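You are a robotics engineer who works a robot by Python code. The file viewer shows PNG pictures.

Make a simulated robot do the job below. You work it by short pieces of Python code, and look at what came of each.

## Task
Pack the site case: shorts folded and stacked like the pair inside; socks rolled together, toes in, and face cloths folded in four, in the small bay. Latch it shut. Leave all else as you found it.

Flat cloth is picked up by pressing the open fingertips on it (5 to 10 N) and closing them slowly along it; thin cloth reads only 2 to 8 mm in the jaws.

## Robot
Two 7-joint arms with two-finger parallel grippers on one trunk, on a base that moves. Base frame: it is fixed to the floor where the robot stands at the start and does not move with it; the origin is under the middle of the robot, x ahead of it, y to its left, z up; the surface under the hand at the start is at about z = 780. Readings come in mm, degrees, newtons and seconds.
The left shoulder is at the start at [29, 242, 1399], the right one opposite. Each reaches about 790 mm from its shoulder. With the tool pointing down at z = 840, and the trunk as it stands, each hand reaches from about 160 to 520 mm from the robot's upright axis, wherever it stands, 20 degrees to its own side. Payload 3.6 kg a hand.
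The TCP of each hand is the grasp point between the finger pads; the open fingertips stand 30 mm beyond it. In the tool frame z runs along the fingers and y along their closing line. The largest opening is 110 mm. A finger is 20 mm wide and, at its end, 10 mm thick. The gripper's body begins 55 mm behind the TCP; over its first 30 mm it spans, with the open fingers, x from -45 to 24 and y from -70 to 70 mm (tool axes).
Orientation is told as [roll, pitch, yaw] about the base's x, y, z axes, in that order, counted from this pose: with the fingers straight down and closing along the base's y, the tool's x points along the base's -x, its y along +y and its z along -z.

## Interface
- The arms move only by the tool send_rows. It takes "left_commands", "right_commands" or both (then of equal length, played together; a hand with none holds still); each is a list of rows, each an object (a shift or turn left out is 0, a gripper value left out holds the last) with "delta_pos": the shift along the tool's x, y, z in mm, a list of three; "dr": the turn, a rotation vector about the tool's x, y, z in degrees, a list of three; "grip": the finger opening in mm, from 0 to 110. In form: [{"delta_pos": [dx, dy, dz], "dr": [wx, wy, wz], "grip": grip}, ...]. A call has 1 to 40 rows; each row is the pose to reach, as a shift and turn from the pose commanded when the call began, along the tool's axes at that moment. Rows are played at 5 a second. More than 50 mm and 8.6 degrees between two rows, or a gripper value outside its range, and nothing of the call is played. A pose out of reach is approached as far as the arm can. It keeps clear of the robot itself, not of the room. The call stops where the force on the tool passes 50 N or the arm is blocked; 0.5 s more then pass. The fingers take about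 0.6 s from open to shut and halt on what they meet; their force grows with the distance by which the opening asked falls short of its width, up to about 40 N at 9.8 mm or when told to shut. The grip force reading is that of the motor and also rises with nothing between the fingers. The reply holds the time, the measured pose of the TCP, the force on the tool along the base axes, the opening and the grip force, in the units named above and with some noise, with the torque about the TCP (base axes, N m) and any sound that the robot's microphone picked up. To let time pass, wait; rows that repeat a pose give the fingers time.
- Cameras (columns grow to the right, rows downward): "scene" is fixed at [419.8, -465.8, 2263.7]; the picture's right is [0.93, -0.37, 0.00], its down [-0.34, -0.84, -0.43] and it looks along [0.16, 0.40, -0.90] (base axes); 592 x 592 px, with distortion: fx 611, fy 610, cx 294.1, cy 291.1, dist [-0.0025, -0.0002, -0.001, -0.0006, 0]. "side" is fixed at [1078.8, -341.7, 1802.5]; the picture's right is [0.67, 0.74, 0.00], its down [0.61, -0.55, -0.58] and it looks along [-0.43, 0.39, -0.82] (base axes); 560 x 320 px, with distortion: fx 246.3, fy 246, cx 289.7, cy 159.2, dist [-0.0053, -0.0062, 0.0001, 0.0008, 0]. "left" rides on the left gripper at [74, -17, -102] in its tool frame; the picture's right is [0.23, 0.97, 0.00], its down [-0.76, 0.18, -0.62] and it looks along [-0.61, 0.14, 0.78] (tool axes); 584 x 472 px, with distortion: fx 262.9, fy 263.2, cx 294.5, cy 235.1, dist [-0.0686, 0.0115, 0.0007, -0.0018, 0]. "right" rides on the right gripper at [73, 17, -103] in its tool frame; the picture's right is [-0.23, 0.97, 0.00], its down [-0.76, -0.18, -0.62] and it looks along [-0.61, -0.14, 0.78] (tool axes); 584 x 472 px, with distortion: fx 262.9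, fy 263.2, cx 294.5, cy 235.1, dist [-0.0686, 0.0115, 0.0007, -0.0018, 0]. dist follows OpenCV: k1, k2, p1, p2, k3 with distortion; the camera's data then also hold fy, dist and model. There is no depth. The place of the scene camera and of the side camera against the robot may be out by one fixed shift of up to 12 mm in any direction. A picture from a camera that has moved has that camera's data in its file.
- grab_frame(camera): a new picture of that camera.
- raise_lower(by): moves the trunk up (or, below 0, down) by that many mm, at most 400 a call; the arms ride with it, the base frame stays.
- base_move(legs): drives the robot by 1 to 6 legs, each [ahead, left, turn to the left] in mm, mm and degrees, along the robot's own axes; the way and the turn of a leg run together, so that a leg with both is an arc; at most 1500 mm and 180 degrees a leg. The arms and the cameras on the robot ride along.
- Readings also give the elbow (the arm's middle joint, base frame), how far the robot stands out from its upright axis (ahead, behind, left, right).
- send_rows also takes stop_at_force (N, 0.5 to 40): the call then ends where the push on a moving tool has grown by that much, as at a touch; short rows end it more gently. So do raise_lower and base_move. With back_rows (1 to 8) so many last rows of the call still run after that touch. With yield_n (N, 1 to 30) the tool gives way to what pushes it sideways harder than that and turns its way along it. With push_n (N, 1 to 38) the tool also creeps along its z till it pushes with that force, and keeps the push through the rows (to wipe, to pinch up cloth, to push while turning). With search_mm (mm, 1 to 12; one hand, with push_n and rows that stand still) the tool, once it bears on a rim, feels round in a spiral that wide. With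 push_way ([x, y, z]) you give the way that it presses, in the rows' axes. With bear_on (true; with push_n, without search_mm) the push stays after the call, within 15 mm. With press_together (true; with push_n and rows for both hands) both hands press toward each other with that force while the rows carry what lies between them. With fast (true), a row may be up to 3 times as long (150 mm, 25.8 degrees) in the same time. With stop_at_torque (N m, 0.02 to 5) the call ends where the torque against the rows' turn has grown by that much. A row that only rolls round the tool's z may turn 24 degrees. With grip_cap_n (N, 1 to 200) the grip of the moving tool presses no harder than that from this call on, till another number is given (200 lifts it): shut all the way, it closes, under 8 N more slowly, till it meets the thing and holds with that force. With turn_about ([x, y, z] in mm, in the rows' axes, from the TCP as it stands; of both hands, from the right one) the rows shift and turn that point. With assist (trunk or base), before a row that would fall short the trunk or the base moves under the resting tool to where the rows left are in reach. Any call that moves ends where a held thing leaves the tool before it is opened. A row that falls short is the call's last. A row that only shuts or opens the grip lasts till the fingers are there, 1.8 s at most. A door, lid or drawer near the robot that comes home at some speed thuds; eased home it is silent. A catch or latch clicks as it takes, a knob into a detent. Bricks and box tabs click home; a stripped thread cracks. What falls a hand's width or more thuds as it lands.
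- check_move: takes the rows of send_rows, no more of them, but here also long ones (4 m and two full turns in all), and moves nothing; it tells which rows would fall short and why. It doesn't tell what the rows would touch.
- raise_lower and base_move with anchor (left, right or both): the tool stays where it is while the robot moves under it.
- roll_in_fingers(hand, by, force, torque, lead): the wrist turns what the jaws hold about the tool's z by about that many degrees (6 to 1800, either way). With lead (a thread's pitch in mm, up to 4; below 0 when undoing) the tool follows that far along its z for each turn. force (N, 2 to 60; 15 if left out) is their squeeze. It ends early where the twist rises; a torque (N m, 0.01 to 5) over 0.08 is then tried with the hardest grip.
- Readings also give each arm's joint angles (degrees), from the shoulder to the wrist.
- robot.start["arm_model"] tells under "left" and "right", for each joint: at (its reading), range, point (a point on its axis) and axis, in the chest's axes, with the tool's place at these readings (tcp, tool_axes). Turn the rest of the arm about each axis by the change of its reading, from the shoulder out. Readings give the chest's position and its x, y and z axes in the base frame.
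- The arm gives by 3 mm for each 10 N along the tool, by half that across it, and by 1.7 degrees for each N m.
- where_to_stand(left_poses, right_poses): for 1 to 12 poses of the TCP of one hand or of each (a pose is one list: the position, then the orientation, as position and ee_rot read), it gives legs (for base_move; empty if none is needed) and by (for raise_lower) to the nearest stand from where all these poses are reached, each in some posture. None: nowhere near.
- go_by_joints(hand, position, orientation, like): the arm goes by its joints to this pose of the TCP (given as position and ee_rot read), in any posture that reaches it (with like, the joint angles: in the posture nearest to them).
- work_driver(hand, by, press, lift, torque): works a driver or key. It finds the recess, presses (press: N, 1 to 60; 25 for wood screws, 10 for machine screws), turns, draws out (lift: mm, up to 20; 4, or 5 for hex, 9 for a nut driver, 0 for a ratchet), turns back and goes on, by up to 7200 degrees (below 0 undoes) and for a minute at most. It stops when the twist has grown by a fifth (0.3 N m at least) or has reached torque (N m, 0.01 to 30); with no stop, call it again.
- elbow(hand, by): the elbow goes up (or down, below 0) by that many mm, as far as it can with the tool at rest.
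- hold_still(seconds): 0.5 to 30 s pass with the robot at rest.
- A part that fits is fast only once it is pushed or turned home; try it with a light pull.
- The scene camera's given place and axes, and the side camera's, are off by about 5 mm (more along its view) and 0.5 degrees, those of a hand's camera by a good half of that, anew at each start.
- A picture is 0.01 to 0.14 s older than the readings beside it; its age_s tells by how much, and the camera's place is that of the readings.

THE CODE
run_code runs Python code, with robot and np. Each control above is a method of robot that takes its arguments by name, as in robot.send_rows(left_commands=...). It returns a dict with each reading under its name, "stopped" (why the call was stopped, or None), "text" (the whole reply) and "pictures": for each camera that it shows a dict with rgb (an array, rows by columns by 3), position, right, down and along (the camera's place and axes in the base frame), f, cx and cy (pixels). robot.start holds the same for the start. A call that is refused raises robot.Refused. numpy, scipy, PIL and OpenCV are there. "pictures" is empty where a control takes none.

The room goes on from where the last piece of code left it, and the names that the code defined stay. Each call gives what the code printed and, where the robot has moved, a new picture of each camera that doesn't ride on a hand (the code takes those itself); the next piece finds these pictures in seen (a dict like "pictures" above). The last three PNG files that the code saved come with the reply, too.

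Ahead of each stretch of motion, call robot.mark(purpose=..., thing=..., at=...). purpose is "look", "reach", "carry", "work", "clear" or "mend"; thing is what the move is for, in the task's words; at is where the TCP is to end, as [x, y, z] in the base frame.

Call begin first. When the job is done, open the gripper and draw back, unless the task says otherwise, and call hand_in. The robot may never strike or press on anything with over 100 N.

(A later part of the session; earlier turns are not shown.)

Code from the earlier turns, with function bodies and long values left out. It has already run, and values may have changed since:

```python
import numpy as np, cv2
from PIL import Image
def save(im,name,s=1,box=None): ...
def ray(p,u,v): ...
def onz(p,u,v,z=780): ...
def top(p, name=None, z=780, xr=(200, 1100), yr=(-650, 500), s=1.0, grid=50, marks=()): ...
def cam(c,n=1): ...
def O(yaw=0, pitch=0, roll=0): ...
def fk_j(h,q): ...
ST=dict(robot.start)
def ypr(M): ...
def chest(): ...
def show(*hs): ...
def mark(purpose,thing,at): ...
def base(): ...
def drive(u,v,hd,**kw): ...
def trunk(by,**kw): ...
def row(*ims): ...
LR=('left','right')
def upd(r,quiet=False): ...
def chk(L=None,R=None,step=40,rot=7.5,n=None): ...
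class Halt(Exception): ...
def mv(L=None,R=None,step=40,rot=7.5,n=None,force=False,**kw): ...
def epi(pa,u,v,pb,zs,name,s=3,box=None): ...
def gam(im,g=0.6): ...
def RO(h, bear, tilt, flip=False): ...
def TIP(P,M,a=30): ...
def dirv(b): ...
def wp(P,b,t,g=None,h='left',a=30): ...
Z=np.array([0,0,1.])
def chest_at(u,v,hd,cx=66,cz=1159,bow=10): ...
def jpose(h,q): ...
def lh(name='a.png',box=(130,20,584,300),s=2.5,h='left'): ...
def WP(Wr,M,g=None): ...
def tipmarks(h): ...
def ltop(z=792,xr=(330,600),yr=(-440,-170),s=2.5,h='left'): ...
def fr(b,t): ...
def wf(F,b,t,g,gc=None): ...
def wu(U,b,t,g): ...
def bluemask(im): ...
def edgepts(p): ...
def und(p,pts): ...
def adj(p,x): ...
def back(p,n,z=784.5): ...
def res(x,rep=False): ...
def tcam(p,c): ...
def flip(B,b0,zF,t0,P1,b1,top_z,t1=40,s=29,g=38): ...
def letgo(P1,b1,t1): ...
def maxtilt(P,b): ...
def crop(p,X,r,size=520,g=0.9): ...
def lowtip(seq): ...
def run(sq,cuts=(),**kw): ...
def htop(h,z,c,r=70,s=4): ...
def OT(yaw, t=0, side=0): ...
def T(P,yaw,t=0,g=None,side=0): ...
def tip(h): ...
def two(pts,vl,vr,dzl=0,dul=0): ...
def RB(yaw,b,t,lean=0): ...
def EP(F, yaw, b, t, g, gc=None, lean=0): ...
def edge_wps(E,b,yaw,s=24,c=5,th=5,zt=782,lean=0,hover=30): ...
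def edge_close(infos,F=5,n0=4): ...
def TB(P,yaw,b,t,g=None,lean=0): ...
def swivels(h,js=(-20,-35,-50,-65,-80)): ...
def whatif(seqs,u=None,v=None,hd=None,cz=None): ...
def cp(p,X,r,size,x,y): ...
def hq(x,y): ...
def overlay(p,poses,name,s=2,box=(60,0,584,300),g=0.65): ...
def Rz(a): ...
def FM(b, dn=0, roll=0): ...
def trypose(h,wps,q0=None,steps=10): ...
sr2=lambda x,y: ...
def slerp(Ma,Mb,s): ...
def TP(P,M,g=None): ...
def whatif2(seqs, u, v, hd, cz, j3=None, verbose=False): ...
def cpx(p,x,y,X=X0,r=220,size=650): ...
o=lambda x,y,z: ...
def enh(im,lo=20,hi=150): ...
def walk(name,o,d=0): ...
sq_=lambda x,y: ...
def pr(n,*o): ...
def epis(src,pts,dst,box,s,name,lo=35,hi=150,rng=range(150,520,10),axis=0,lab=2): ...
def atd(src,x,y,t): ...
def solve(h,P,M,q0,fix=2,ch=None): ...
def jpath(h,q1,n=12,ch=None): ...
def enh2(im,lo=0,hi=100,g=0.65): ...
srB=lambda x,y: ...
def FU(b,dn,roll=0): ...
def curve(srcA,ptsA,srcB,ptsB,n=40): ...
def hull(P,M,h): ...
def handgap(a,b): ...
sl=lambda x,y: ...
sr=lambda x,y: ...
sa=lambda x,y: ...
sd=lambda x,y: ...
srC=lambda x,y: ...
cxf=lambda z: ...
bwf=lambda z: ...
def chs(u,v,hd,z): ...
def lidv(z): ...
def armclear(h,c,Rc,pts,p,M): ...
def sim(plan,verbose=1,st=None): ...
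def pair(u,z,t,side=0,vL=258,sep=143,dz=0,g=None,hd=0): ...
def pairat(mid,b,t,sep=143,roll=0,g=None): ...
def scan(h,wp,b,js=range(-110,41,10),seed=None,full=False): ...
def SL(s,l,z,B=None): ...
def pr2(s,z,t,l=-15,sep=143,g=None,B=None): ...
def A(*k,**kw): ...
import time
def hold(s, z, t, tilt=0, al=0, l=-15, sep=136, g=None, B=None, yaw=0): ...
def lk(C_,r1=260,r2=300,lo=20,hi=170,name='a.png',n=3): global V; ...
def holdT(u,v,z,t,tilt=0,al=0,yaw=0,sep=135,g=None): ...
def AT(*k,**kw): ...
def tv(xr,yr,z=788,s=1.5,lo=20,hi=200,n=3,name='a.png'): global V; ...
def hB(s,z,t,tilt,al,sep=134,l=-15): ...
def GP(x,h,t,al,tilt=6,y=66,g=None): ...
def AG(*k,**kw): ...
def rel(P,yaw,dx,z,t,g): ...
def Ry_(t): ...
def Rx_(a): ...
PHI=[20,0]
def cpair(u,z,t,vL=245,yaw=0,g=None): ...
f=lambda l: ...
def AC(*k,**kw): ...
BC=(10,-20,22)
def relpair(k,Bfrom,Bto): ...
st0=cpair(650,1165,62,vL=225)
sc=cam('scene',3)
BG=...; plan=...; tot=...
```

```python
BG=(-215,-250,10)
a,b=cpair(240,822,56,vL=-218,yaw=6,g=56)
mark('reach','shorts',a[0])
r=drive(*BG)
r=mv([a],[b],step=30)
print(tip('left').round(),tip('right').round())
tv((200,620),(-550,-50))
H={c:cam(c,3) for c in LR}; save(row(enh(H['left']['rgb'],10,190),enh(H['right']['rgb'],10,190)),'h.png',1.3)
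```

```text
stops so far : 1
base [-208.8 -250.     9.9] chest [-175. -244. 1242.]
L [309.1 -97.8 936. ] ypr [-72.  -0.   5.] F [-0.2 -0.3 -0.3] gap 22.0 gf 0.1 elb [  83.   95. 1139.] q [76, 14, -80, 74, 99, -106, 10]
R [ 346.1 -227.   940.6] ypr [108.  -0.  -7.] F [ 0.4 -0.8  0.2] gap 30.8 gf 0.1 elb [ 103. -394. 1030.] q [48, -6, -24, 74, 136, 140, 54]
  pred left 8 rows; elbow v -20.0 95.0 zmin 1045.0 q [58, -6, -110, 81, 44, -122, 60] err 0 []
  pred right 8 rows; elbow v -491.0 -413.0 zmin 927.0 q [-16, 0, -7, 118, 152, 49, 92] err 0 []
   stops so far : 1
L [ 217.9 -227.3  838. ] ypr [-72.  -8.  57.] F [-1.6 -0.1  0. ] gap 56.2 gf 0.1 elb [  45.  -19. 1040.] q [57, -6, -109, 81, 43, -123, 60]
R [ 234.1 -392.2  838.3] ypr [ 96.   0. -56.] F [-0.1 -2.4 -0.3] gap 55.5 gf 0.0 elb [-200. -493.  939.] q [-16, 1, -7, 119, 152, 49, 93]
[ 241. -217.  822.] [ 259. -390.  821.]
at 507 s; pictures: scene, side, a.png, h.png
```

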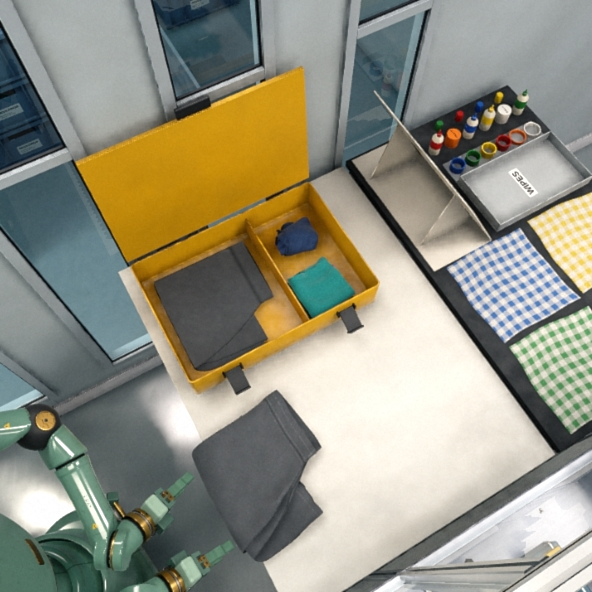

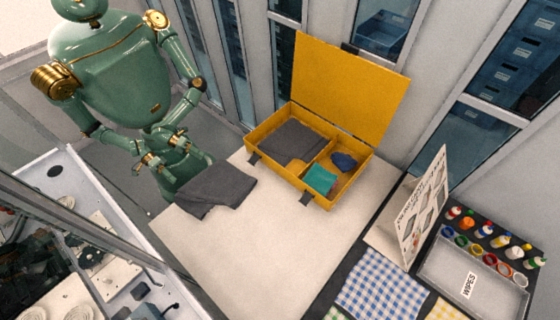

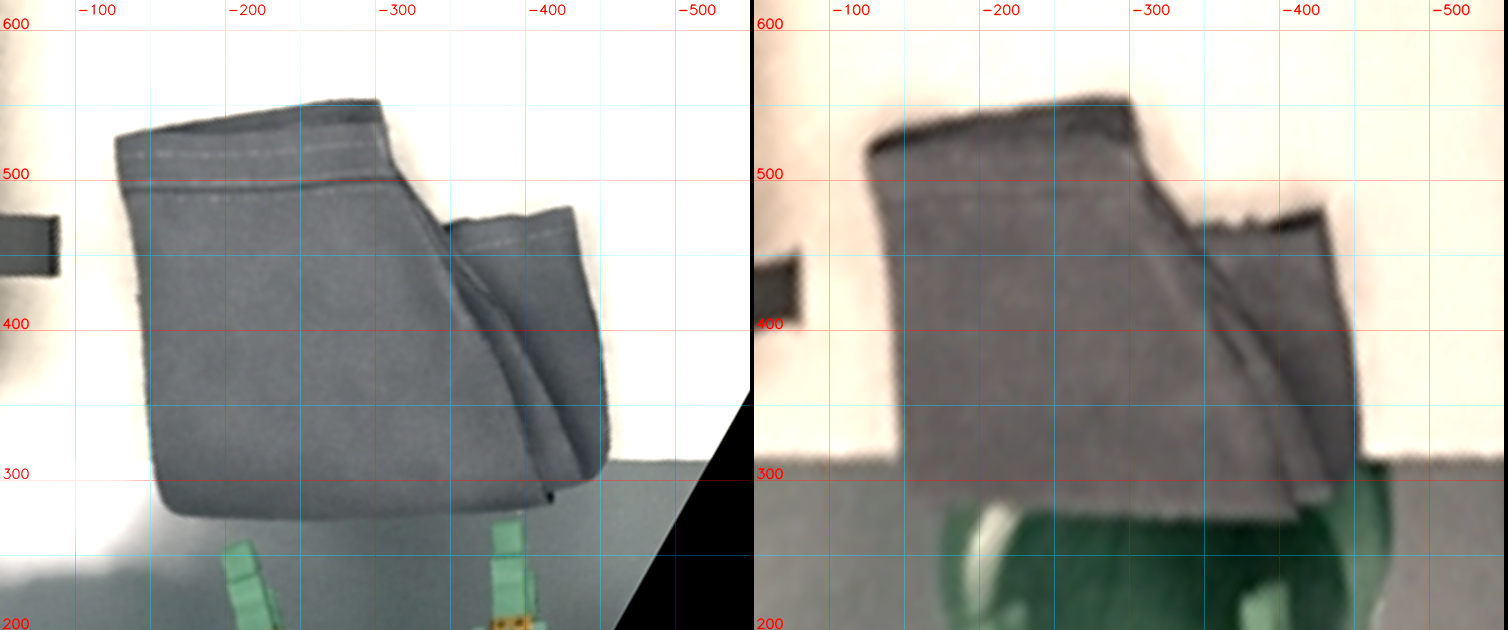

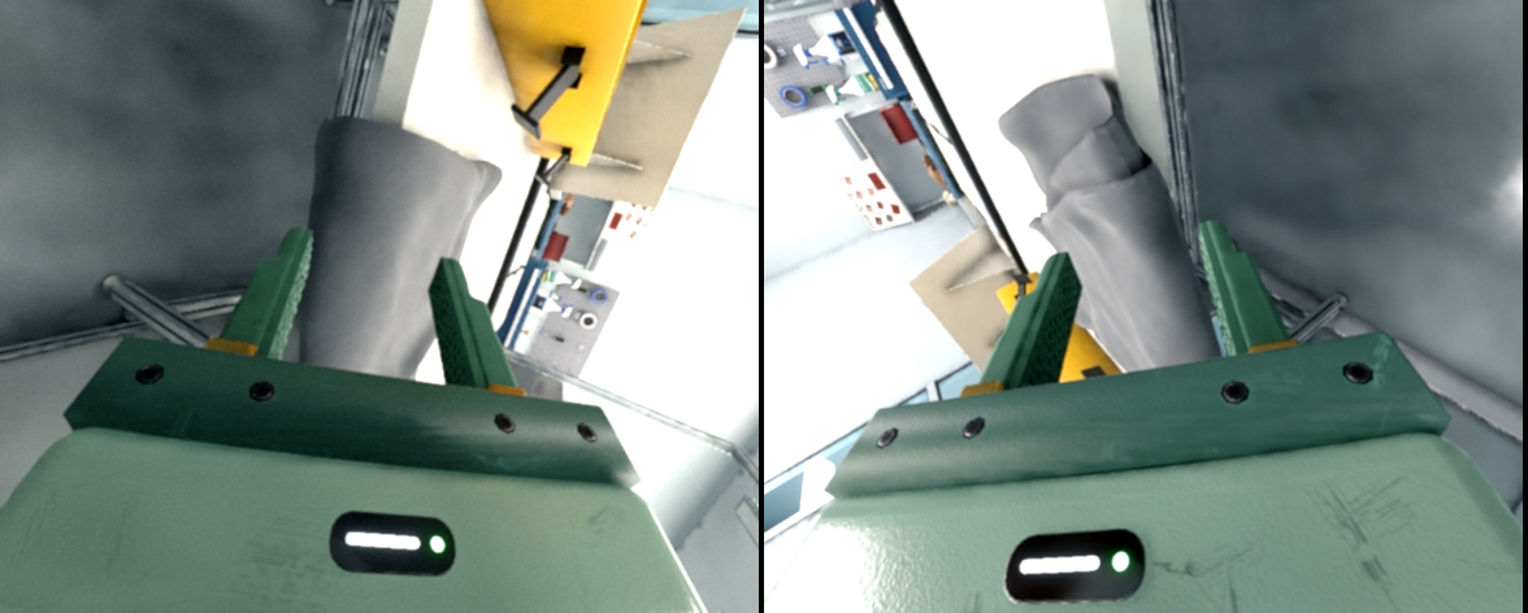

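```python
def onu(p,x,y,u):
    d=ray(p,x,y); return p['position']+d*(u-p['position'][0])/d[0]
L_,R_=H['left'],H['right']
print('cams',L_['position'].round(),R_['position'].round())
for x,y in [(432,10),(418,68),(404,122)]: print('L edge',onz(L_,x/1.3,y/1.3,783).round(),onu(L_,x/1.3,y/1.3,313).round())
for x,y in [(1105,10),(1113,60)]: print('R edge',onz(R_,(x-764)/1.3,y/1.3,783).round(),onu(R_,(x-764)/1.3,y/1.3,313).round())
for x,y in [(322,122),(316,160),(312,220),(301,320)]: print('L low',[onu(L_,x/1.3,y/1.3,u).round() for u in (280,295)])
for x,y in [(1148,163),(1168,200),(1190,260),(1213,345)]: print('R low',[onu(R_,(x-764)/1.3,y/1.3,u).round() for u in (285,300)])
A_=np.array(Image.fromarray(enh(L_['rgb'],10,170)).crop((200,40,420,300)).resize((660,780),Image.BICUBIC))
B_=np.array(Image.fromarray(enh(R_['rgb'],10,170)).crop((160,30,400,290)).resize((720,780),Image.BICUBIC))
save(row(A_,B_),'a.png')
```

```text
cams [ 105. -193.  890.] [ 147. -478.  880.]
L edge [300. -92. 783.] [313. -85. 776.]
L edge [ 302. -122.  783.] [ 313. -118.  777.]
L edge [ 302. -151.  783.] [ 313. -149.  777.]
R edge [ 315. -477.  783.] [ 313. -477.  784.]
R edge [ 317. -458.  783.] [ 313. -458.  785.]
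L low [array([ 280., -164.,  741.]), array([ 295., -162.,  729.])]
L low [array([ 280., -186.,  743.]), array([ 295., -186.,  730.])]
L low [array([ 280., -222.,  749.]), array([ 295., -224.,  737.])]
L low [array([ 280., -289.,  757.]), array([ 295., -297.,  746.])]
R low [array([ 285., -417.,  793.]), array([ 300., -411.,  784.])]
R low [array([ 285., -395.,  785.]), array([ 300., -386.,  775.])]
R low [array([ 285., -350.,  775.]), array([ 300., -336.,  764.])]
R low [array([ 285., -254.,  760.]), array([ 300., -230.,  747.])]
at 507 s; pictures: a.png
```

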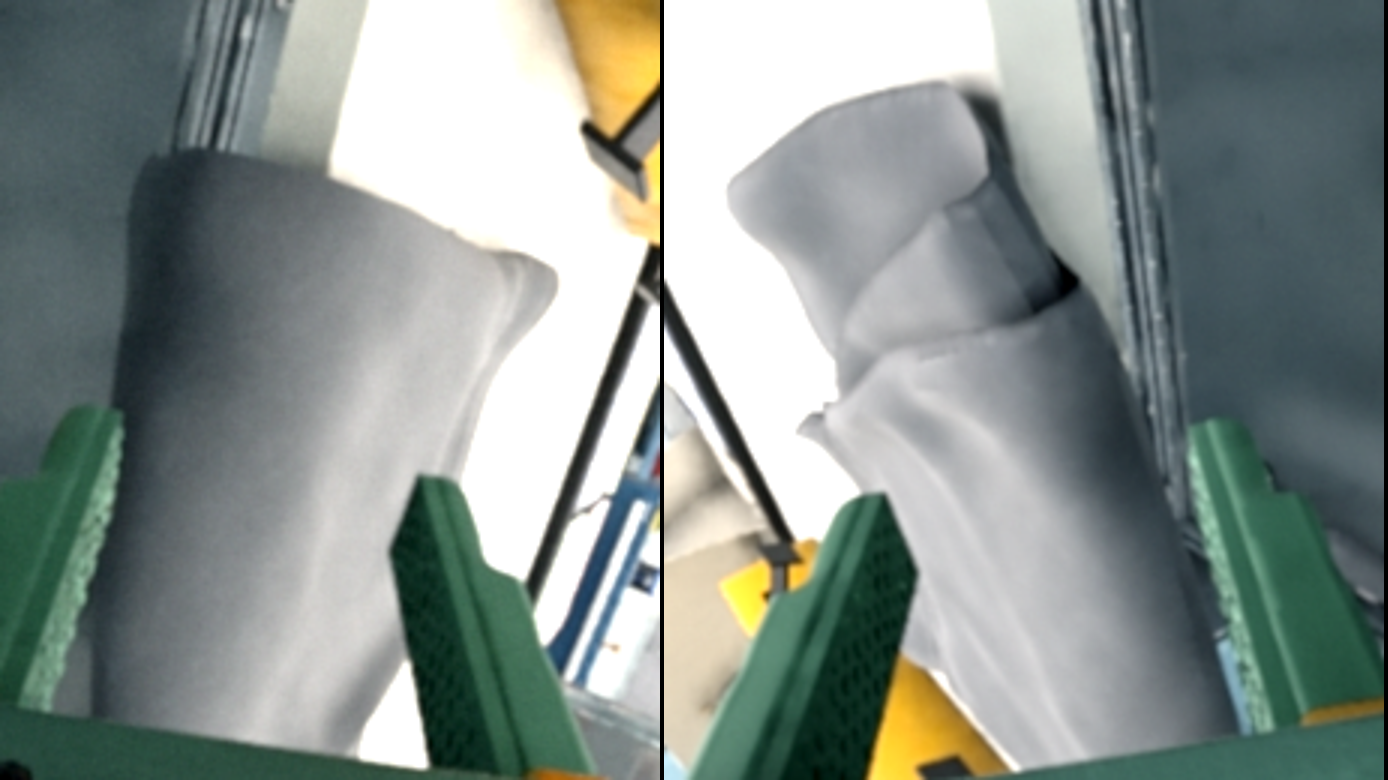

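```python
def ML_(t,yaw=6): return Rz(yaw)@Ry_(t)@Rx_(14)@O(-90)
def MR_(t,yaw=6): return Rz(yaw)@Ry_(t)@O(90)
Lw=[TP([258,-222,770],ML_(66),98),TP([312,-213,768],ML_(66),98)]
Rw=[TP([273,-388,794],MR_(62),64),TP([316,-385,793],MR_(62),62)]
mark('reach','shorts',Lw[-1][0])
r=mv(Lw,Rw,n=[4,4])
H={c:cam(c,3) for c in LR}; save(row(enh(H['left']['rgb'],10,170),enh(H['right']['rgb'],10,170)),'h.png',1.3)
tv((200,620),(-550,-50))
```

```text
pred left 8 rows; elbow v -83.0 -30.0 zmin 1025.0 q [55, -18, -124, 46, 29, -94, 59] err 0 []
  pred right 8 rows; elbow v -490.0 -478.0 zmin 929.0 q [-7, -1, -5, 102, 154, 33, 99] err 0 []
   stops so far : 1
L [ 287.2 -222.3  778.9] ypr [-71.  -6.  67.] F [-2.3 -0.3  0.1] gap 97.7 gf 0.0 elb [  21.  -79. 1028.] q [52, -16, -116, 45, 21, -93, 54]
R [ 290.6 -388.   806.7] ypr [ 96.  -0. -62.] F [-0.5 -2.7 -0.4] gap 63.5 gf 0.1 elb [-150. -494.  929.] q [-7, 2, -8, 102, 150, 34, 106]
at 510 s; pictures: scene, side, h.png, a.png
```

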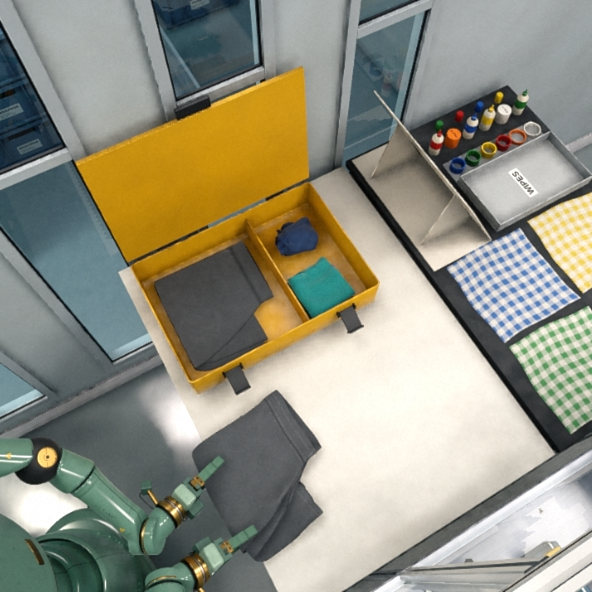

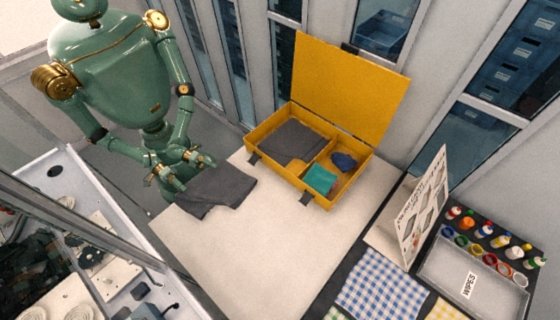

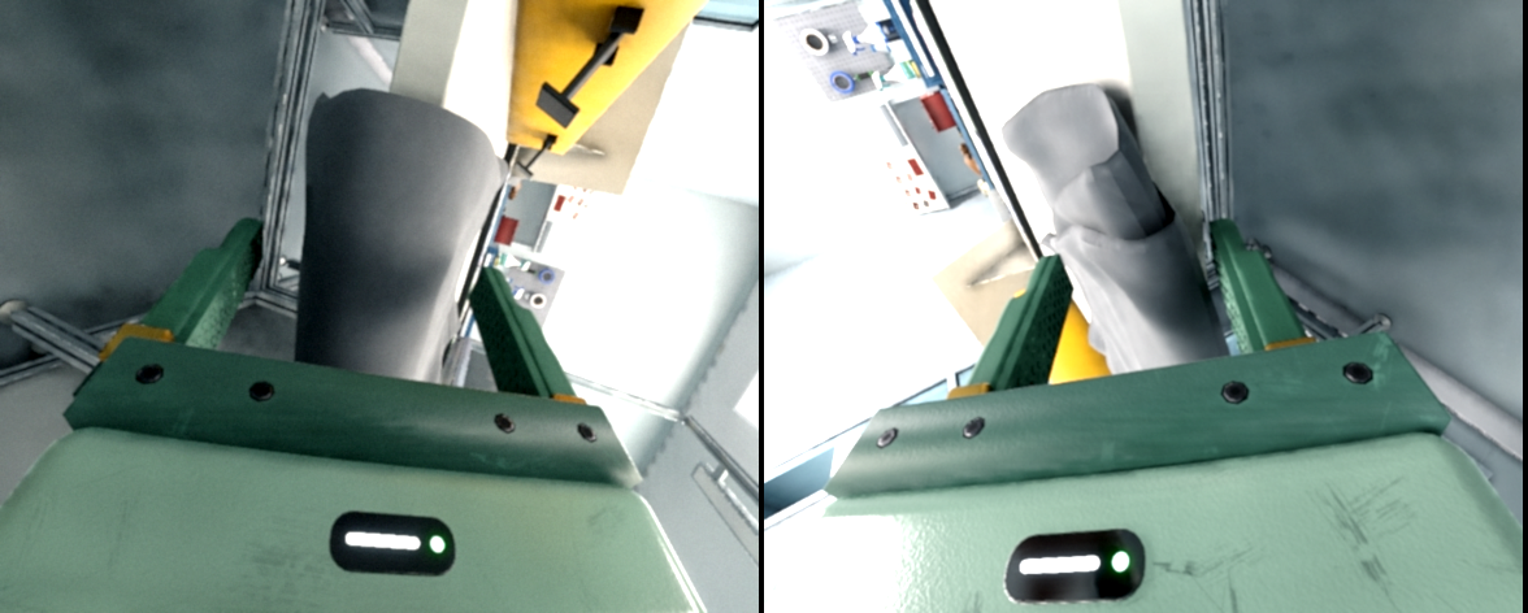

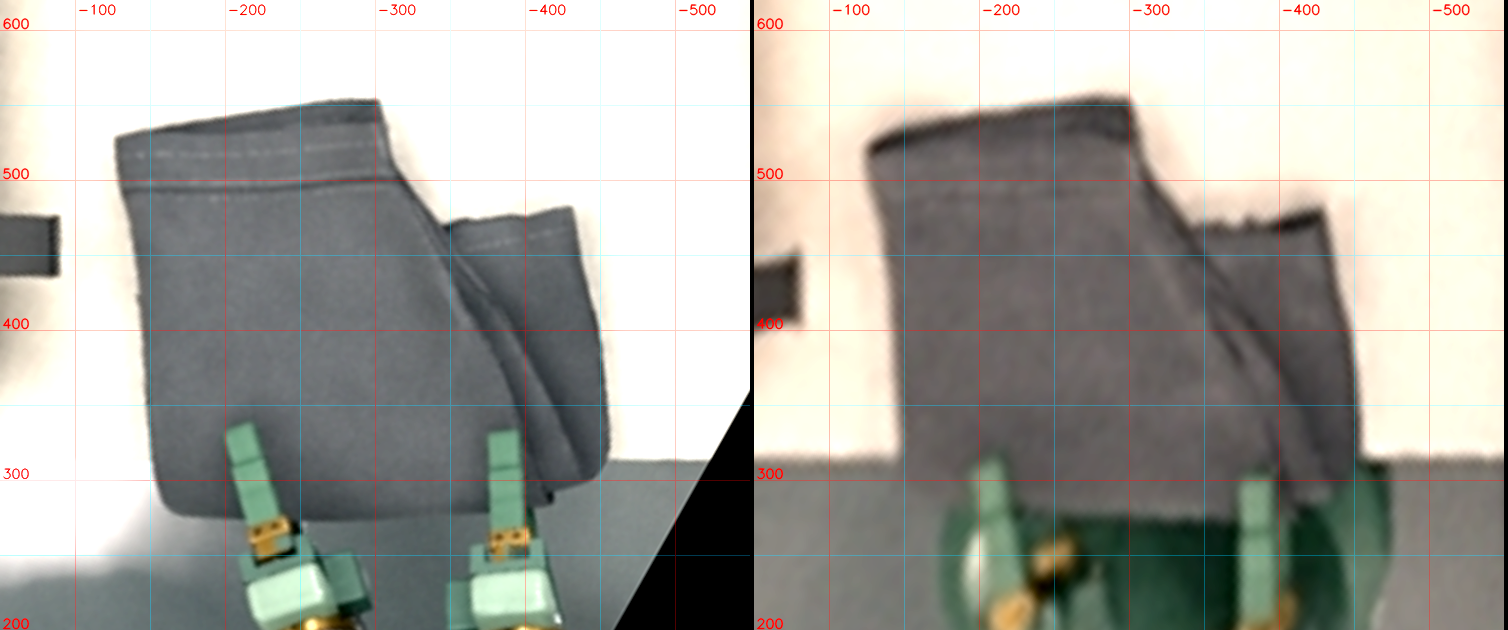

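```python
L2=H['left']
def uz(p,x,y):
    d=ray(p,x,y); return p['position'],d
for x,y in [(462,20),(444,102)]: print('L edge',onz(L2,x/1.3,y/1.3,783).round(),onu(L2,x/1.3,y/1.3,313).round())
for x,y in [(1122,20),(1130,75)]: print('R edge',onz(H['right'],(x-764)/1.3,y/1.3,783).round(),onu(H['right'],(x-764)/1.3,y/1.3,313).round())
Lw=[TP([319,-211,773],ML_(66),80),TP([313,-212,784],ML_(66),50),TP([307,-213,789],ML_(66),25),TP([305,-213,789],ML_(66),0)]
Rw=[TP([317,-385,794],MR_(62),54),TP([315,-385,795],MR_(62),40),TP([312,-385,795],MR_(62),24),TP([311,-385,794],MR_(62),0)]
mark('reach','shorts',Lw[-1][0])
r=mv(Lw,Rw,n=[2,2,2,2])
r=robot.hold_still(seconds=0.5); upd(r); show()
H={c:cam(c,3) for c in LR}; save(row(enh(H['left']['rgb'],10,170),enh(H['right']['rgb'],10,170)),'h.png',1.3)
tv((200,620),(-550,-50))
```

```text
L edge [ 282. -135.  783.] [ 313. -120.  775.]
L edge [ 287. -156.  783.] [ 313. -149.  777.]
R edge [ 313. -470.  783.] [ 313. -470.  783.]
R edge [ 314. -455.  783.] [ 313. -455.  784.]
  pred left 8 rows; elbow v -79.0 -58.0 zmin 1030.0 q [54, -13, -113, 56, 23, -101, 55] err 0 []
  pred right 8 rows; elbow v -495.0 -494.0 zmin 929.0 q [-8, 2, -8, 103, 150, 34, 106] err 0 []
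   stops so far : 1
L [ 280.4 -222.   800.3] ypr [-71.  -5.  67.] F [-0.6 -0.9  3.2] gap 9.9 gf 39.6 elb [  29.  -58. 1030.] q [53, -13, -112, 55, 22, -101, 55]
R [ 285.3 -387.7  807.9] ypr [ 96.  -0. -62.] F [-0.1 -1.3  0.5] gap 7.6 gf 35.9 elb [-155. -495.  930.] q [-8, 2, -8, 103, 150, 35, 106]
   stops so far : 1
L [ 280.4 -222.   800.3] ypr [-71.  -5.  67.] F [-0.6 -1.   3.3] gap 9.9 gf 39.5 elb [  29.  -58. 1030.] q [53, -13, -112, 55, 22, -101, 55]
R [ 285.2 -387.8  807.8] ypr [ 96.  -0. -62.] F [-0.2 -1.4  0.5] gap 7.6 gf 36.0 elb [-155. -495.  930.] q [-8, 2, -8, 103, 150, 34, 106]
at 513 s; pictures: scene, side, h.png, a.png
```

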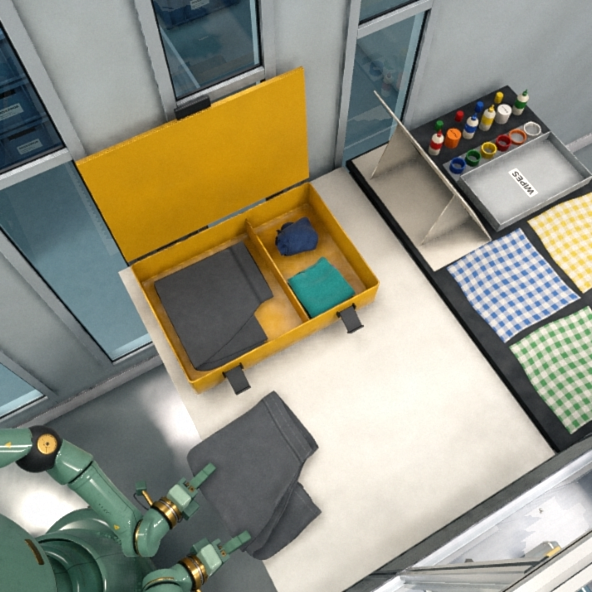

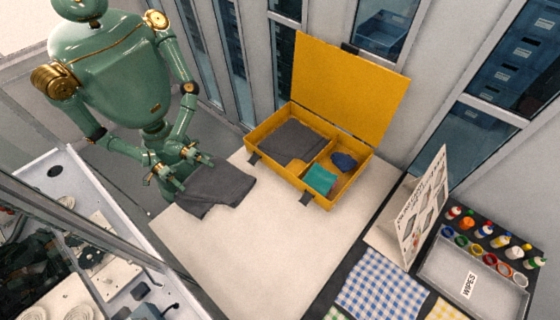

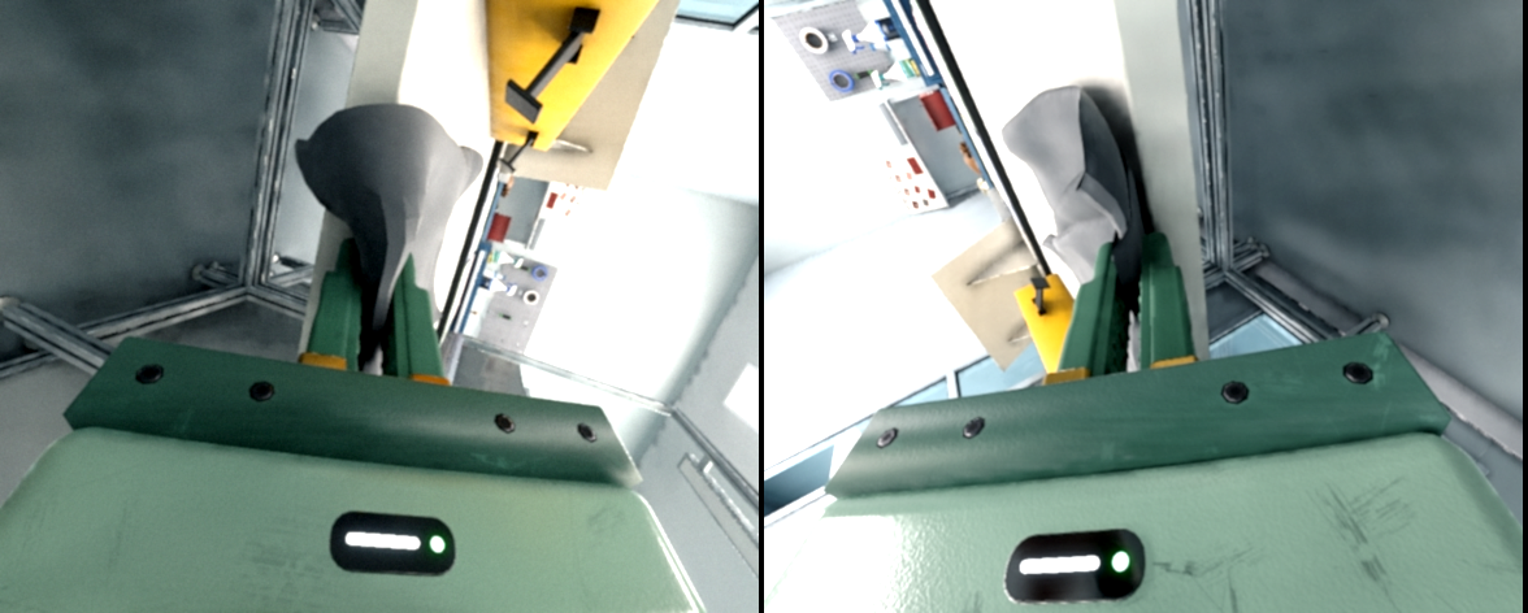

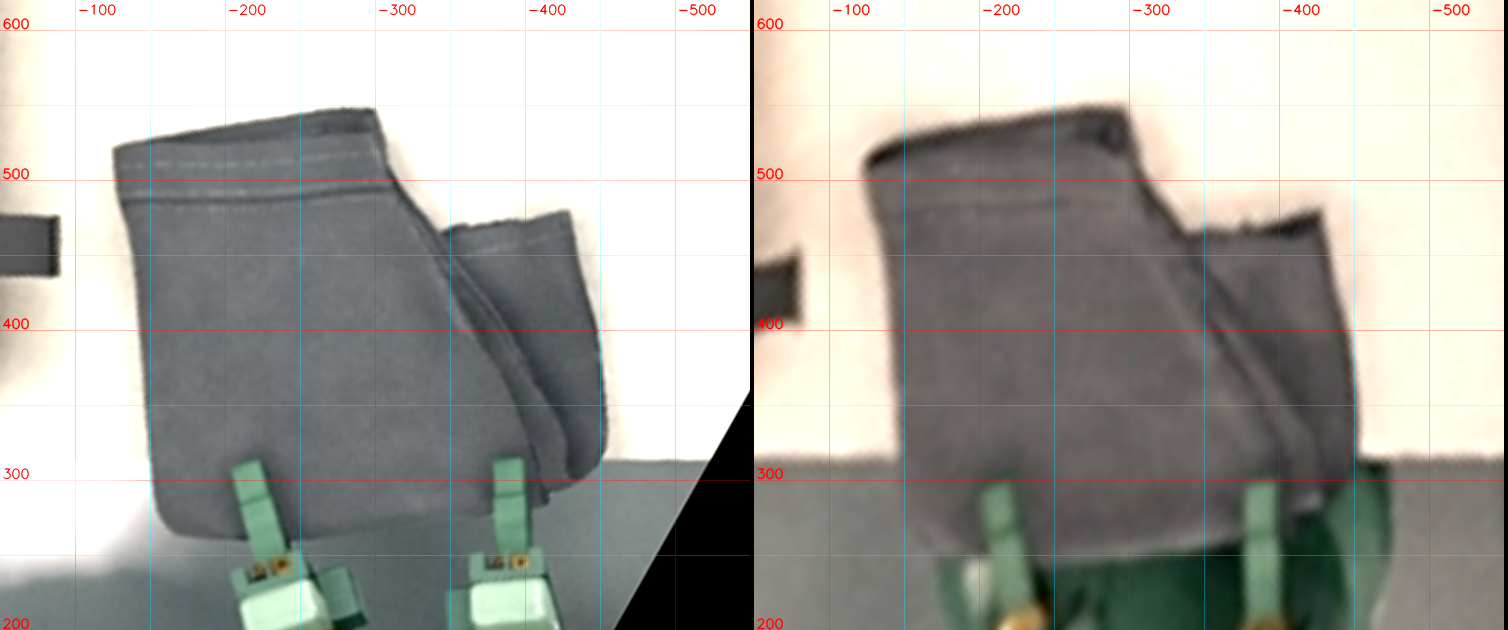

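```python
def cpair(u,z,t,vL=235,yaw=0,g=None,dd=16,sep=170):
    Rb=Rz(yaw); PL=np.array([u,vL,z],float); PR=PL+Rb@(np.array([0,-sep,0])+dd*Ry_(t)@Z)
    return TP(PL,Rb@Ry_(t)@Rx_(14)@O(-90),g),TP(PR,Rb@Ry_(t)@O(90),g)
BG=base()
K=[cpair(310,825,62,-213,6),cpair(355,900,58,-208,6),cpair(440,1020,58,-190,2),relpair(cpair(645,1100,60,vL=222),BC,BG)]
print([handgap(*k)[0] for k in K])
mark('carry','shorts',K[-1][0][0])
r=mv([k[0] for k in K],[k[1] for k in K],step=24)
time.sleep(2)
C_=(tip('left')+tip('right'))/2-[0,0,110]; print(C_); lk(C_,230,260)
H={c:cam(c,3) for c in LR}; save(row(enh(H['left']['rgb'],10,170),enh(H['right']['rgb'],10,170)),'h.png',1.3)
```

```text
[54, 54, 54, 54]
  pred left 18 rows; elbow v -45.0 77.0 zmin 1037.0 q [90, 10, -88, 81, 49, -80, 2] err 0 []
  pred right 18 rows; elbow v -509.0 -407.0 zmin 928.0 q [43, -4, -24, 108, 109, 119, 81] err 0 []
   stops so far : 1
L [ 438.1 -147.2 1113.1] ypr [-90.  -7.  60.] F [-2.1 -0.9 -1.6] gap 9.9 gf 37.9 elb [ 106.   78. 1213.] q [91, 10, -89, 81, 50, -80, 3]
R [ 389.5 -303.4 1122.5] ypr [ 78.  -0. -60.] F [-0.5 -1.3 -1.5] gap 7.2 gf 35.1 elb [  82. -401. 1007.] q [42, -6, -23, 108, 109, 119, 80]
[ 439.49405131 -227.11283808  992.89773759]
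at 519 s; pictures: scene, side, a.png, h.png
```

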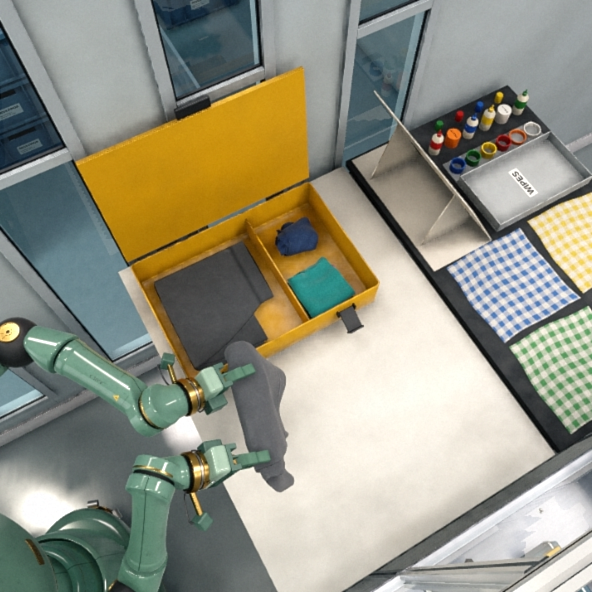

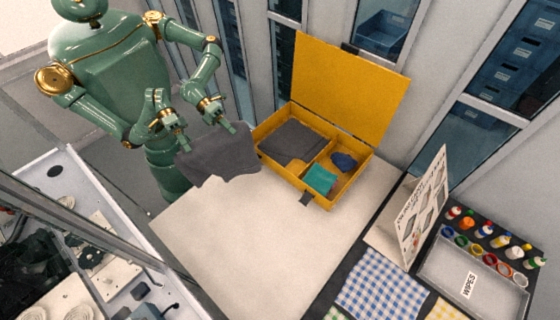

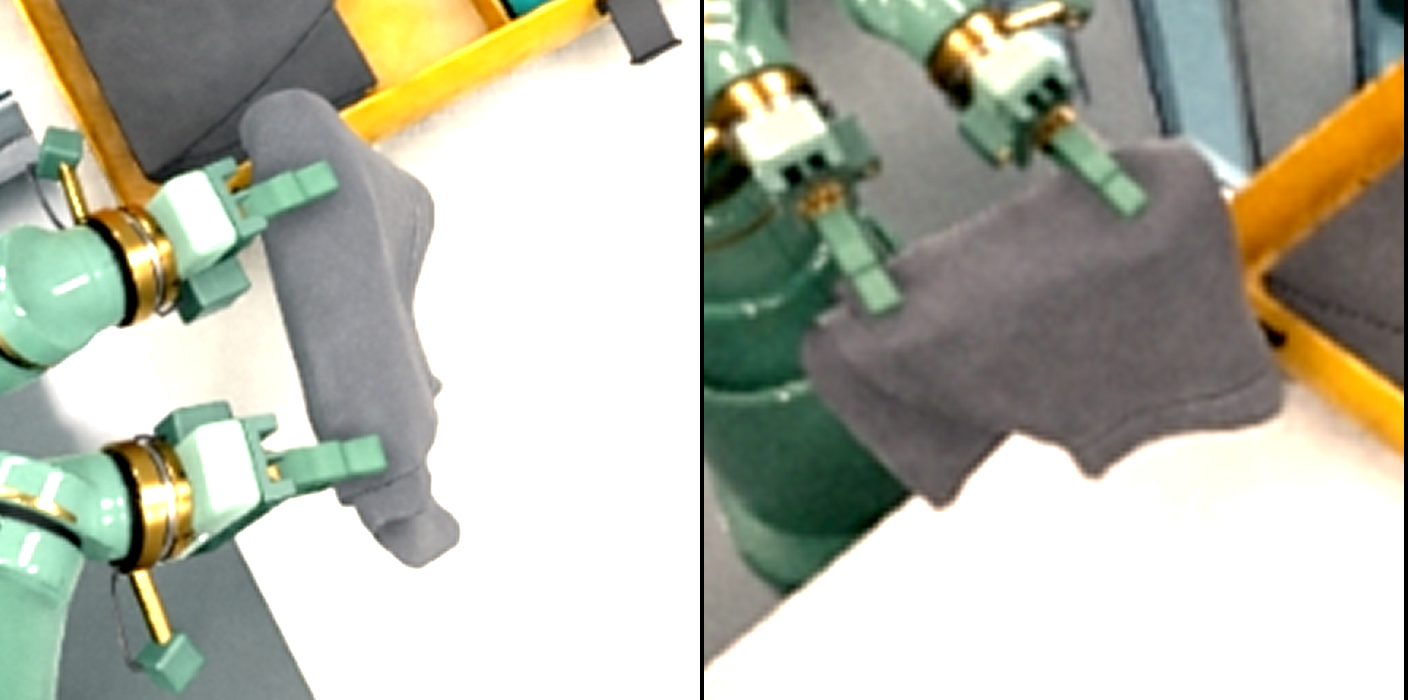

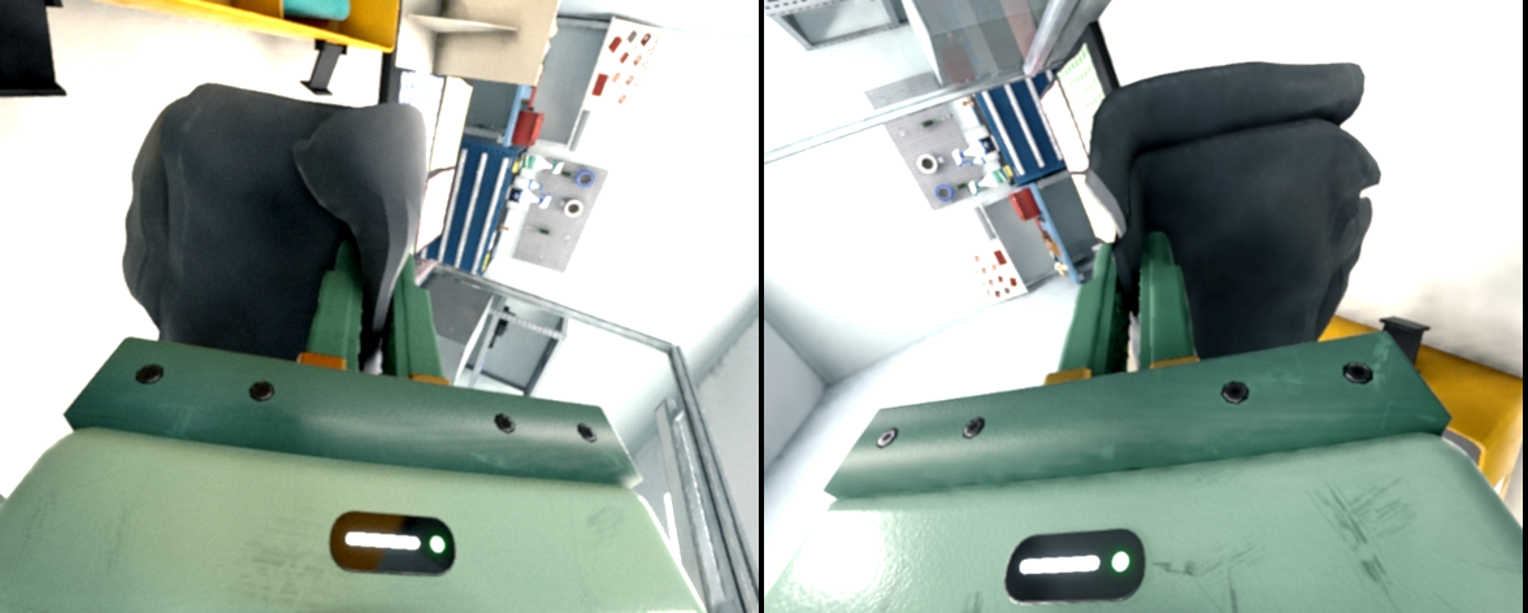

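```python
def AC(*k,**kw): return ('arms',)+tuple(cpair(*k,**kw))
LAY=[(660,1045,52),(565,955,38),(495,888,22),(442,825,6),(408,850,-8),(408,930,0)]
for jl,jr in ((-52,-36),(-58,-32)):
    plan=[('ride',None,None,None,1300),('j3','left',jl),('j3','right',jr),('ride',)+BC+(None,)]+[AC(*k,vL=228) for k in LAY]
    tot,s1=sim(plan); print(tot); print()
```

```text
ride l [ 463. -146. 1159.] elb [  98.   72. 1276.] q [89, 9, -90, 78, 49, -78, 1] e 0 lid 321 cc 127 case 281
ride r [ 414. -310. 1167.] elb [  78. -405. 1070.] q [41, -5, -23, 106, 111, 117, 82] e 0 lid 593 cc 53 case 357
j3 l [ 463. -146. 1159.] elb [  75.   26. 1162.] q [64, 1, -52, 78, 29, -87, -24] e 0 lid 334 cc 94 case 329
j3 r [ 414. -310. 1167.] elb [ 115. -465. 1095.] q [49, 8, -36, 106, 118, 127, 91] e 0 lid 597 cc 53 case 399
ride l [ 645.  222. 1159.] elb [ 229.  309. 1162.] q [64, 1, -52, 78, 29, -87, -24] e 0 lid 55 cc 94 case 252
ride r [ 631.   52. 1167.] elb [ 372. -163. 1095.] q [49, 8, -36, 106, 118, 127, 91] e 0 lid 264 cc 94 case 191
arms l [ 660.  228. 1045.] elb [ 228.  291. 1150.] q [62, -2, -58, 61, 27, -74, -28] e 0 lid 54 cc 85 case 214
arms r [ 647.   58. 1055.] elb [ 342. -167. 1065.] q [41, 6, -34, 94, 129, 110, 104] e 0 lid 247 cc 81 case 168
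arms l [565. 228. 955.] elb [ 180.  311. 1093.] q [50, 5, -57, 77, 35, -91, -25] e 0 lid 55 cc 84 case 151
arms r [555.  58. 968.] elb [ 298. -181. 1031.] q [31, 6, -37, 101, 127, 121, 103] e 0 lid 238 cc 67 case 145
arms l [495. 228. 888.] elb [ 157.  306. 1069.] q [44, 5, -55, 78, 45, -104, -25] e 0 lid 65 cc 77 case 106
arms r [489.  58. 903.] elb [ 273. -183. 1017.] q [25, 5, -37, 99, 132, 128, 101] e 0 lid 233 cc 58 case 126
arms l [442. 228. 825.] elb [ 154.  288. 1061.] q [41, 2, -55, 68, 52, -111, -27] e 0 lid 72 cc 67 case 54
arms r [440.  58. 841.] elb [ 253. -175. 1010.] q [22, 2, -33, 91, 141, 128, 99] e 0 lid 225 cc 46 case 75
arms l [408. 228. 850.] elb [ 164.  270. 1065.] q [42, -2, -48, 66, 67, -136, -20] e 0 lid 74 cc 57 case 67
arms r [410.  58. 866.] elb [ 284. -178. 1024.] q [28, 4, -34, 90, 147, 146, 92] e 0 lid 227 cc 52 case 88
arms l [408. 228. 930.] elb [ 150.  271. 1054.] q [38, -1, -40, 87, 82, -164, 1] e 2 lid 83 cc 55 case 120
arms r [408.  58. 946.] elb [ 334. -198. 1053.] q [37, 12, -46, 105, 143, 163, 95] e 0 lid 235 cc 74 case 141
{'err': 2, 'lid': 54, 'cc': 46, 'q2': -6, 'wall': 311, 'rw': -465, 'case': 54, 'lim': 0}

ride l [ 463. -146. 1159.] elb [  98.   72. 1276.] q [89, 9, -90, 78, 49, -78, 1] e 0 lid 321 cc 127 case 281
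ride r [ 414. -310. 1167.] elb [  78. -405. 1070.] q [41, -5, -23, 106, 111, 117, 82] e 0 lid 593 cc 53 case 357
j3 l [ 463. -146. 1159.] elb [  80.   39. 1177.] q [68, 3, -58, 78, 33, -87, -19] e 0 lid 334 cc 103 case 329
j3 r [ 414. -310. 1167.] elb [ 104. -448. 1085.] q [46, 4, -32, 106, 115, 125, 88] e 0 lid 597 cc 53 case 399
ride l [ 645.  222. 1159.] elb [ 232.  323. 1177.] q [68, 3, -58, 78, 33, -87, -19] e 0 lid 47 cc 103 case 265
ride r [ 631.   52. 1167.] elb [ 357. -148. 1085.] q [46, 4, -32, 106, 115, 125, 88] e 0 lid 264 cc 82 case 175
arms l [ 660.  228. 1045.] elb [ 231.  301. 1162.] q [65, 0, -64, 61, 30, -73, -24] e 0 lid 47 cc 91 case 214
arms r [ 647.   58. 1055.] elb [ 331. -156. 1059.] q [39, 4, -30, 94, 126, 108, 102] e 0 lid 247 cc 72 case 158
arms l [565. 228. 955.] elb [ 187.  326. 1108.] q [54, 7, -63, 77, 39, -90, -21] e 0 lid 48 cc 92 case 151
arms r [555.  58. 968.] elb [ 284. -170. 1025.] q [28, 3, -34, 101, 124, 120, 100] e 0 lid 238 cc 56 case 141
arms l [495. 228. 888.] elb [ 166.  323. 1085.] q [48, 8, -63, 78, 50, -102, -21] e 0 lid 57 cc 89 case 106
arms r [489.  58. 903.] elb [ 258. -172. 1013.] q [23, 2, -33, 99, 128, 128, 97] e 0 lid 233 cc 47 case 126
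arms l [442. 228. 825.] elb [ 163.  304. 1074.] q [46, 5, -63, 68, 58, -108, -24] e 0 lid 63 cc 78 case 54
arms r [440.  58. 841.] elb [ 241. -166. 1008.] q [21, -1, -29, 91, 137, 128, 96] e 0 lid 225 cc 36 case 75
arms l [408. 228. 850.] elb [ 174.  293. 1080.] q [47, 2, -58, 66, 75, -132, -17] e 0 lid 65 cc 73 case 67
arms r [410.  58. 866.] elb [ 274. -170. 1020.] q [26, 2, -31, 90, 141, 148, 88] e 0 lid 227 cc 44 case 88
arms l [408. 228. 930.] elb [ 165.  319. 1081.] q [47, 7, -54, 87, 90, -152, 3] e 0 lid 66 cc 79 case 120
arms r [408.  58. 946.] elb [ 332. -197. 1051.] q [37, 12, -45, 105, 141, 164, 93] e 0 lid 235 cc 69 case 141
{'err': 0, 'lid': 47, 'cc': 36, 'q2': -6, 'wall': 326, 'rw': -448, 'case': 54, 'lim': 0}
at 519 s; pictures: none, as the robot has not moved
```

```python
mark('carry','shorts',cpair(645,1158,60,vL=222)[0][0])
r=trunk(58)
def elbow_to(h,j3):
    tot,s_=sim([('j3',h,j3)],verbose=0); c,Rc=chest(); p_,R_,pts,J=fk_j(h,s_['q'][h]); z1=(c+Rc@pts[3])[2]
    p_,R_,pts,J=fk_j(h,np.array(ST[h+'_joint angles'],float)); z0=(c+Rc@pts[3])[2]
    print('elbow by',round(z1-z0)); r=robot.elbow(hand=h,by=float(z1-z0)); upd(r); show(h); return r
elbow_to('left',-51); elbow_to('right',-35)
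plan=[('ride',)+BC+(None,)]+[AC(*k,vL=228) for k in LAY]
tot,s1=sim(plan); print(tot)
```

```text
stops so far : 1
chest [-186. -245. 1300.] bow 3.8 [-413.0, 350.0]
L [ 437.7 -146.4 1170. ] ypr [-90.  -7.  61.] F [-2.1 -0.8 -1.7] gap 9.9 gf 37.5 elb [  80.   49. 1193.] q [72, 5, -64, 77, 36, -84, -16]
R [ 389.5 -303.2 1179.3] ypr [ 78.  -0. -60.] F [ 0.  -1.5 -1.6] gap 7.2 gf 35.1 elb [  76. -407. 1071.] q [42, -5, -24, 105, 111, 116, 84]
elbow by -37
   stops so far : 1
L [ 438.4 -146.8 1171.1] ypr [-90.  -7.  61.] F [-2.2 -0.6 -1.5] gap 9.9 gf 38.0 elb [  70.   21. 1160.] q [64, 0, -51, 77, 27, -86, -25]
elbow by 20
   stops so far : 1
R [ 389.2 -303.7 1179.9] ypr [ 78.  -0. -60.] F [-0.3 -1.6 -1.5] gap 7.2 gf 34.9 elb [ 107. -456. 1090.] q [48, 6, -34, 105, 117, 125, 91]
ride l [ 645.  224. 1156.] elb [ 227.  307. 1156.] q [63, 1, -51, 78, 28, -87, -25] e 0 lid 56 cc 93 case 248
ride r [ 632.   53. 1164.] elb [ 365. -156. 1089.] q [47, 6, -34, 105, 117, 126, 90] e 0 lid 262 cc 89 case 183
arms l [ 660.  228. 1045.] elb [ 227.  289. 1147.] q [62, -2, -56, 61, 26, -74, -29] e 0 lid 55 cc 83 case 214
arms r [ 647.   58. 1055.] elb [ 337. -162. 1061.] q [40, 5, -32, 95, 128, 109, 103] e 0 lid 247 cc 77 case 163
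arms l [565. 228. 955.] elb [ 178.  307. 1089.] q [49, 4, -55, 77, 34, -92, -26] e 0 lid 57 cc 81 case 151
arms r [555.  58. 968.] elb [ 293. -176. 1028.] q [30, 5, -36, 101, 126, 121, 101] e 0 lid 238 cc 63 case 143
arms l [495. 228. 888.] elb [ 155.  302. 1066.] q [43, 5, -54, 78, 44, -105, -26] e 0 lid 67 cc 75 case 106
arms r [489.  58. 903.] elb [ 267. -179. 1015.] q [25, 3, -35, 99, 130, 128, 99] e 0 lid 233 cc 53 case 126
arms l [442. 228. 825.] elb [ 152.  284. 1058.] q [40, 2, -53, 68, 51, -112, -28] e 0 lid 74 cc 64 case 54
arms r [440.  58. 841.] elb [ 248. -172. 1008.] q [22, 1, -31, 91, 139, 128, 98] e 0 lid 225 cc 42 case 75
arms l [408. 228. 850.] elb [ 162.  265. 1062.] q [41, -3, -45, 67, 65, -137, -21] e 0 lid 76 cc 54 case 67
arms r [410.  58. 866.] elb [ 280. -175. 1022.] q [27, 3, -33, 90, 144, 147, 90] e 0 lid 227 cc 49 case 88
arms l [408. 228. 930.] elb [ 148.  261. 1050.] q [37, -3, -38, 87, 81, -164, 0] e 12 lid 87 cc 49 case 120
arms r [408.  58. 946.] elb [ 333. -197. 1051.] q [37, 12, -45, 105, 141, 164, 93] e 0 lid 235 cc 72 case 141
{'err': 12, 'lid': 55, 'cc': 42, 'q2': -3, 'wall': 307, 'rw': -420, 'case': 54, 'lim': 0}
at 523 s; pictures: scene, side
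```

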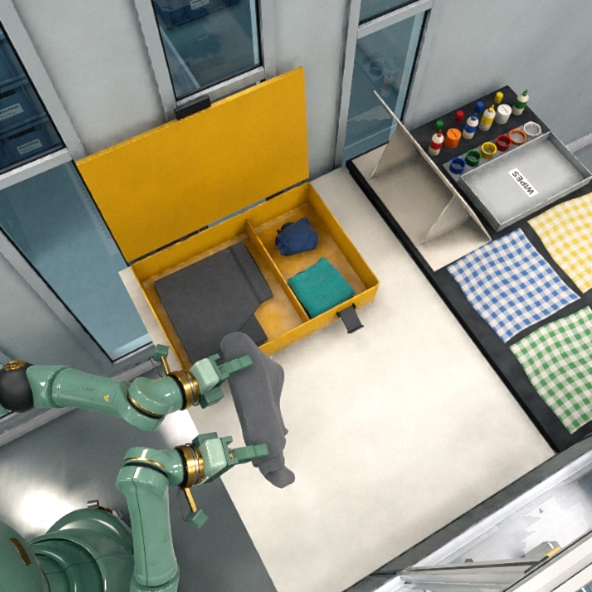

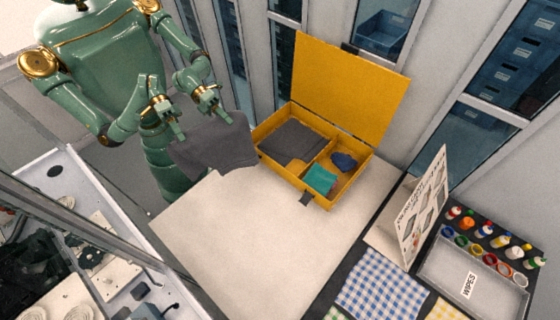

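```python
REFIM=cam('scene',4); save(enh(top(REFIM,None,795,(330,720),(-60,340),2),20,170),'ref.png')
mark('carry','shorts',cpair(645,1158,60,vL=218)[0][0])
r=drive(10,-26,22)
time.sleep(2)
print(tip('left').round(),tip('right').round())
C_=(tip('left')+tip('right'))/2-[0,0,180]; lk(C_,260,300)
H={c:cam(c,3) for c in LR}; save(row(enh(H['left']['rgb'],10,170),enh(H['right']['rgb'],10,170)),'h.png',1.3)
```

```text
stops so far : 1
base [  9.2 -24.2  22.9] chest [  32.  -16. 1299.]
L [ 620.2  215.  1171.7] ypr [-77.  -7.  61.] F [-2.  -0.6 -1.6] gap 9.9 gf 37.8 elb [ 225.  300. 1160.] q [64, 0, -51, 77, 28, -86, -25]
R [ 606.6   51.5 1180. ] ypr [ 90.  -0. -60.] F [-0.  -1.7 -1.3] gap 7.2 gf 35.2 elb [ 365. -159. 1090.] q [48, 6, -34, 105, 117, 125, 90]
[ 645.  223. 1157.] [ 633.   52. 1165.]
at 529 s; pictures: scene, side, ref.png, a.png, h.png
```

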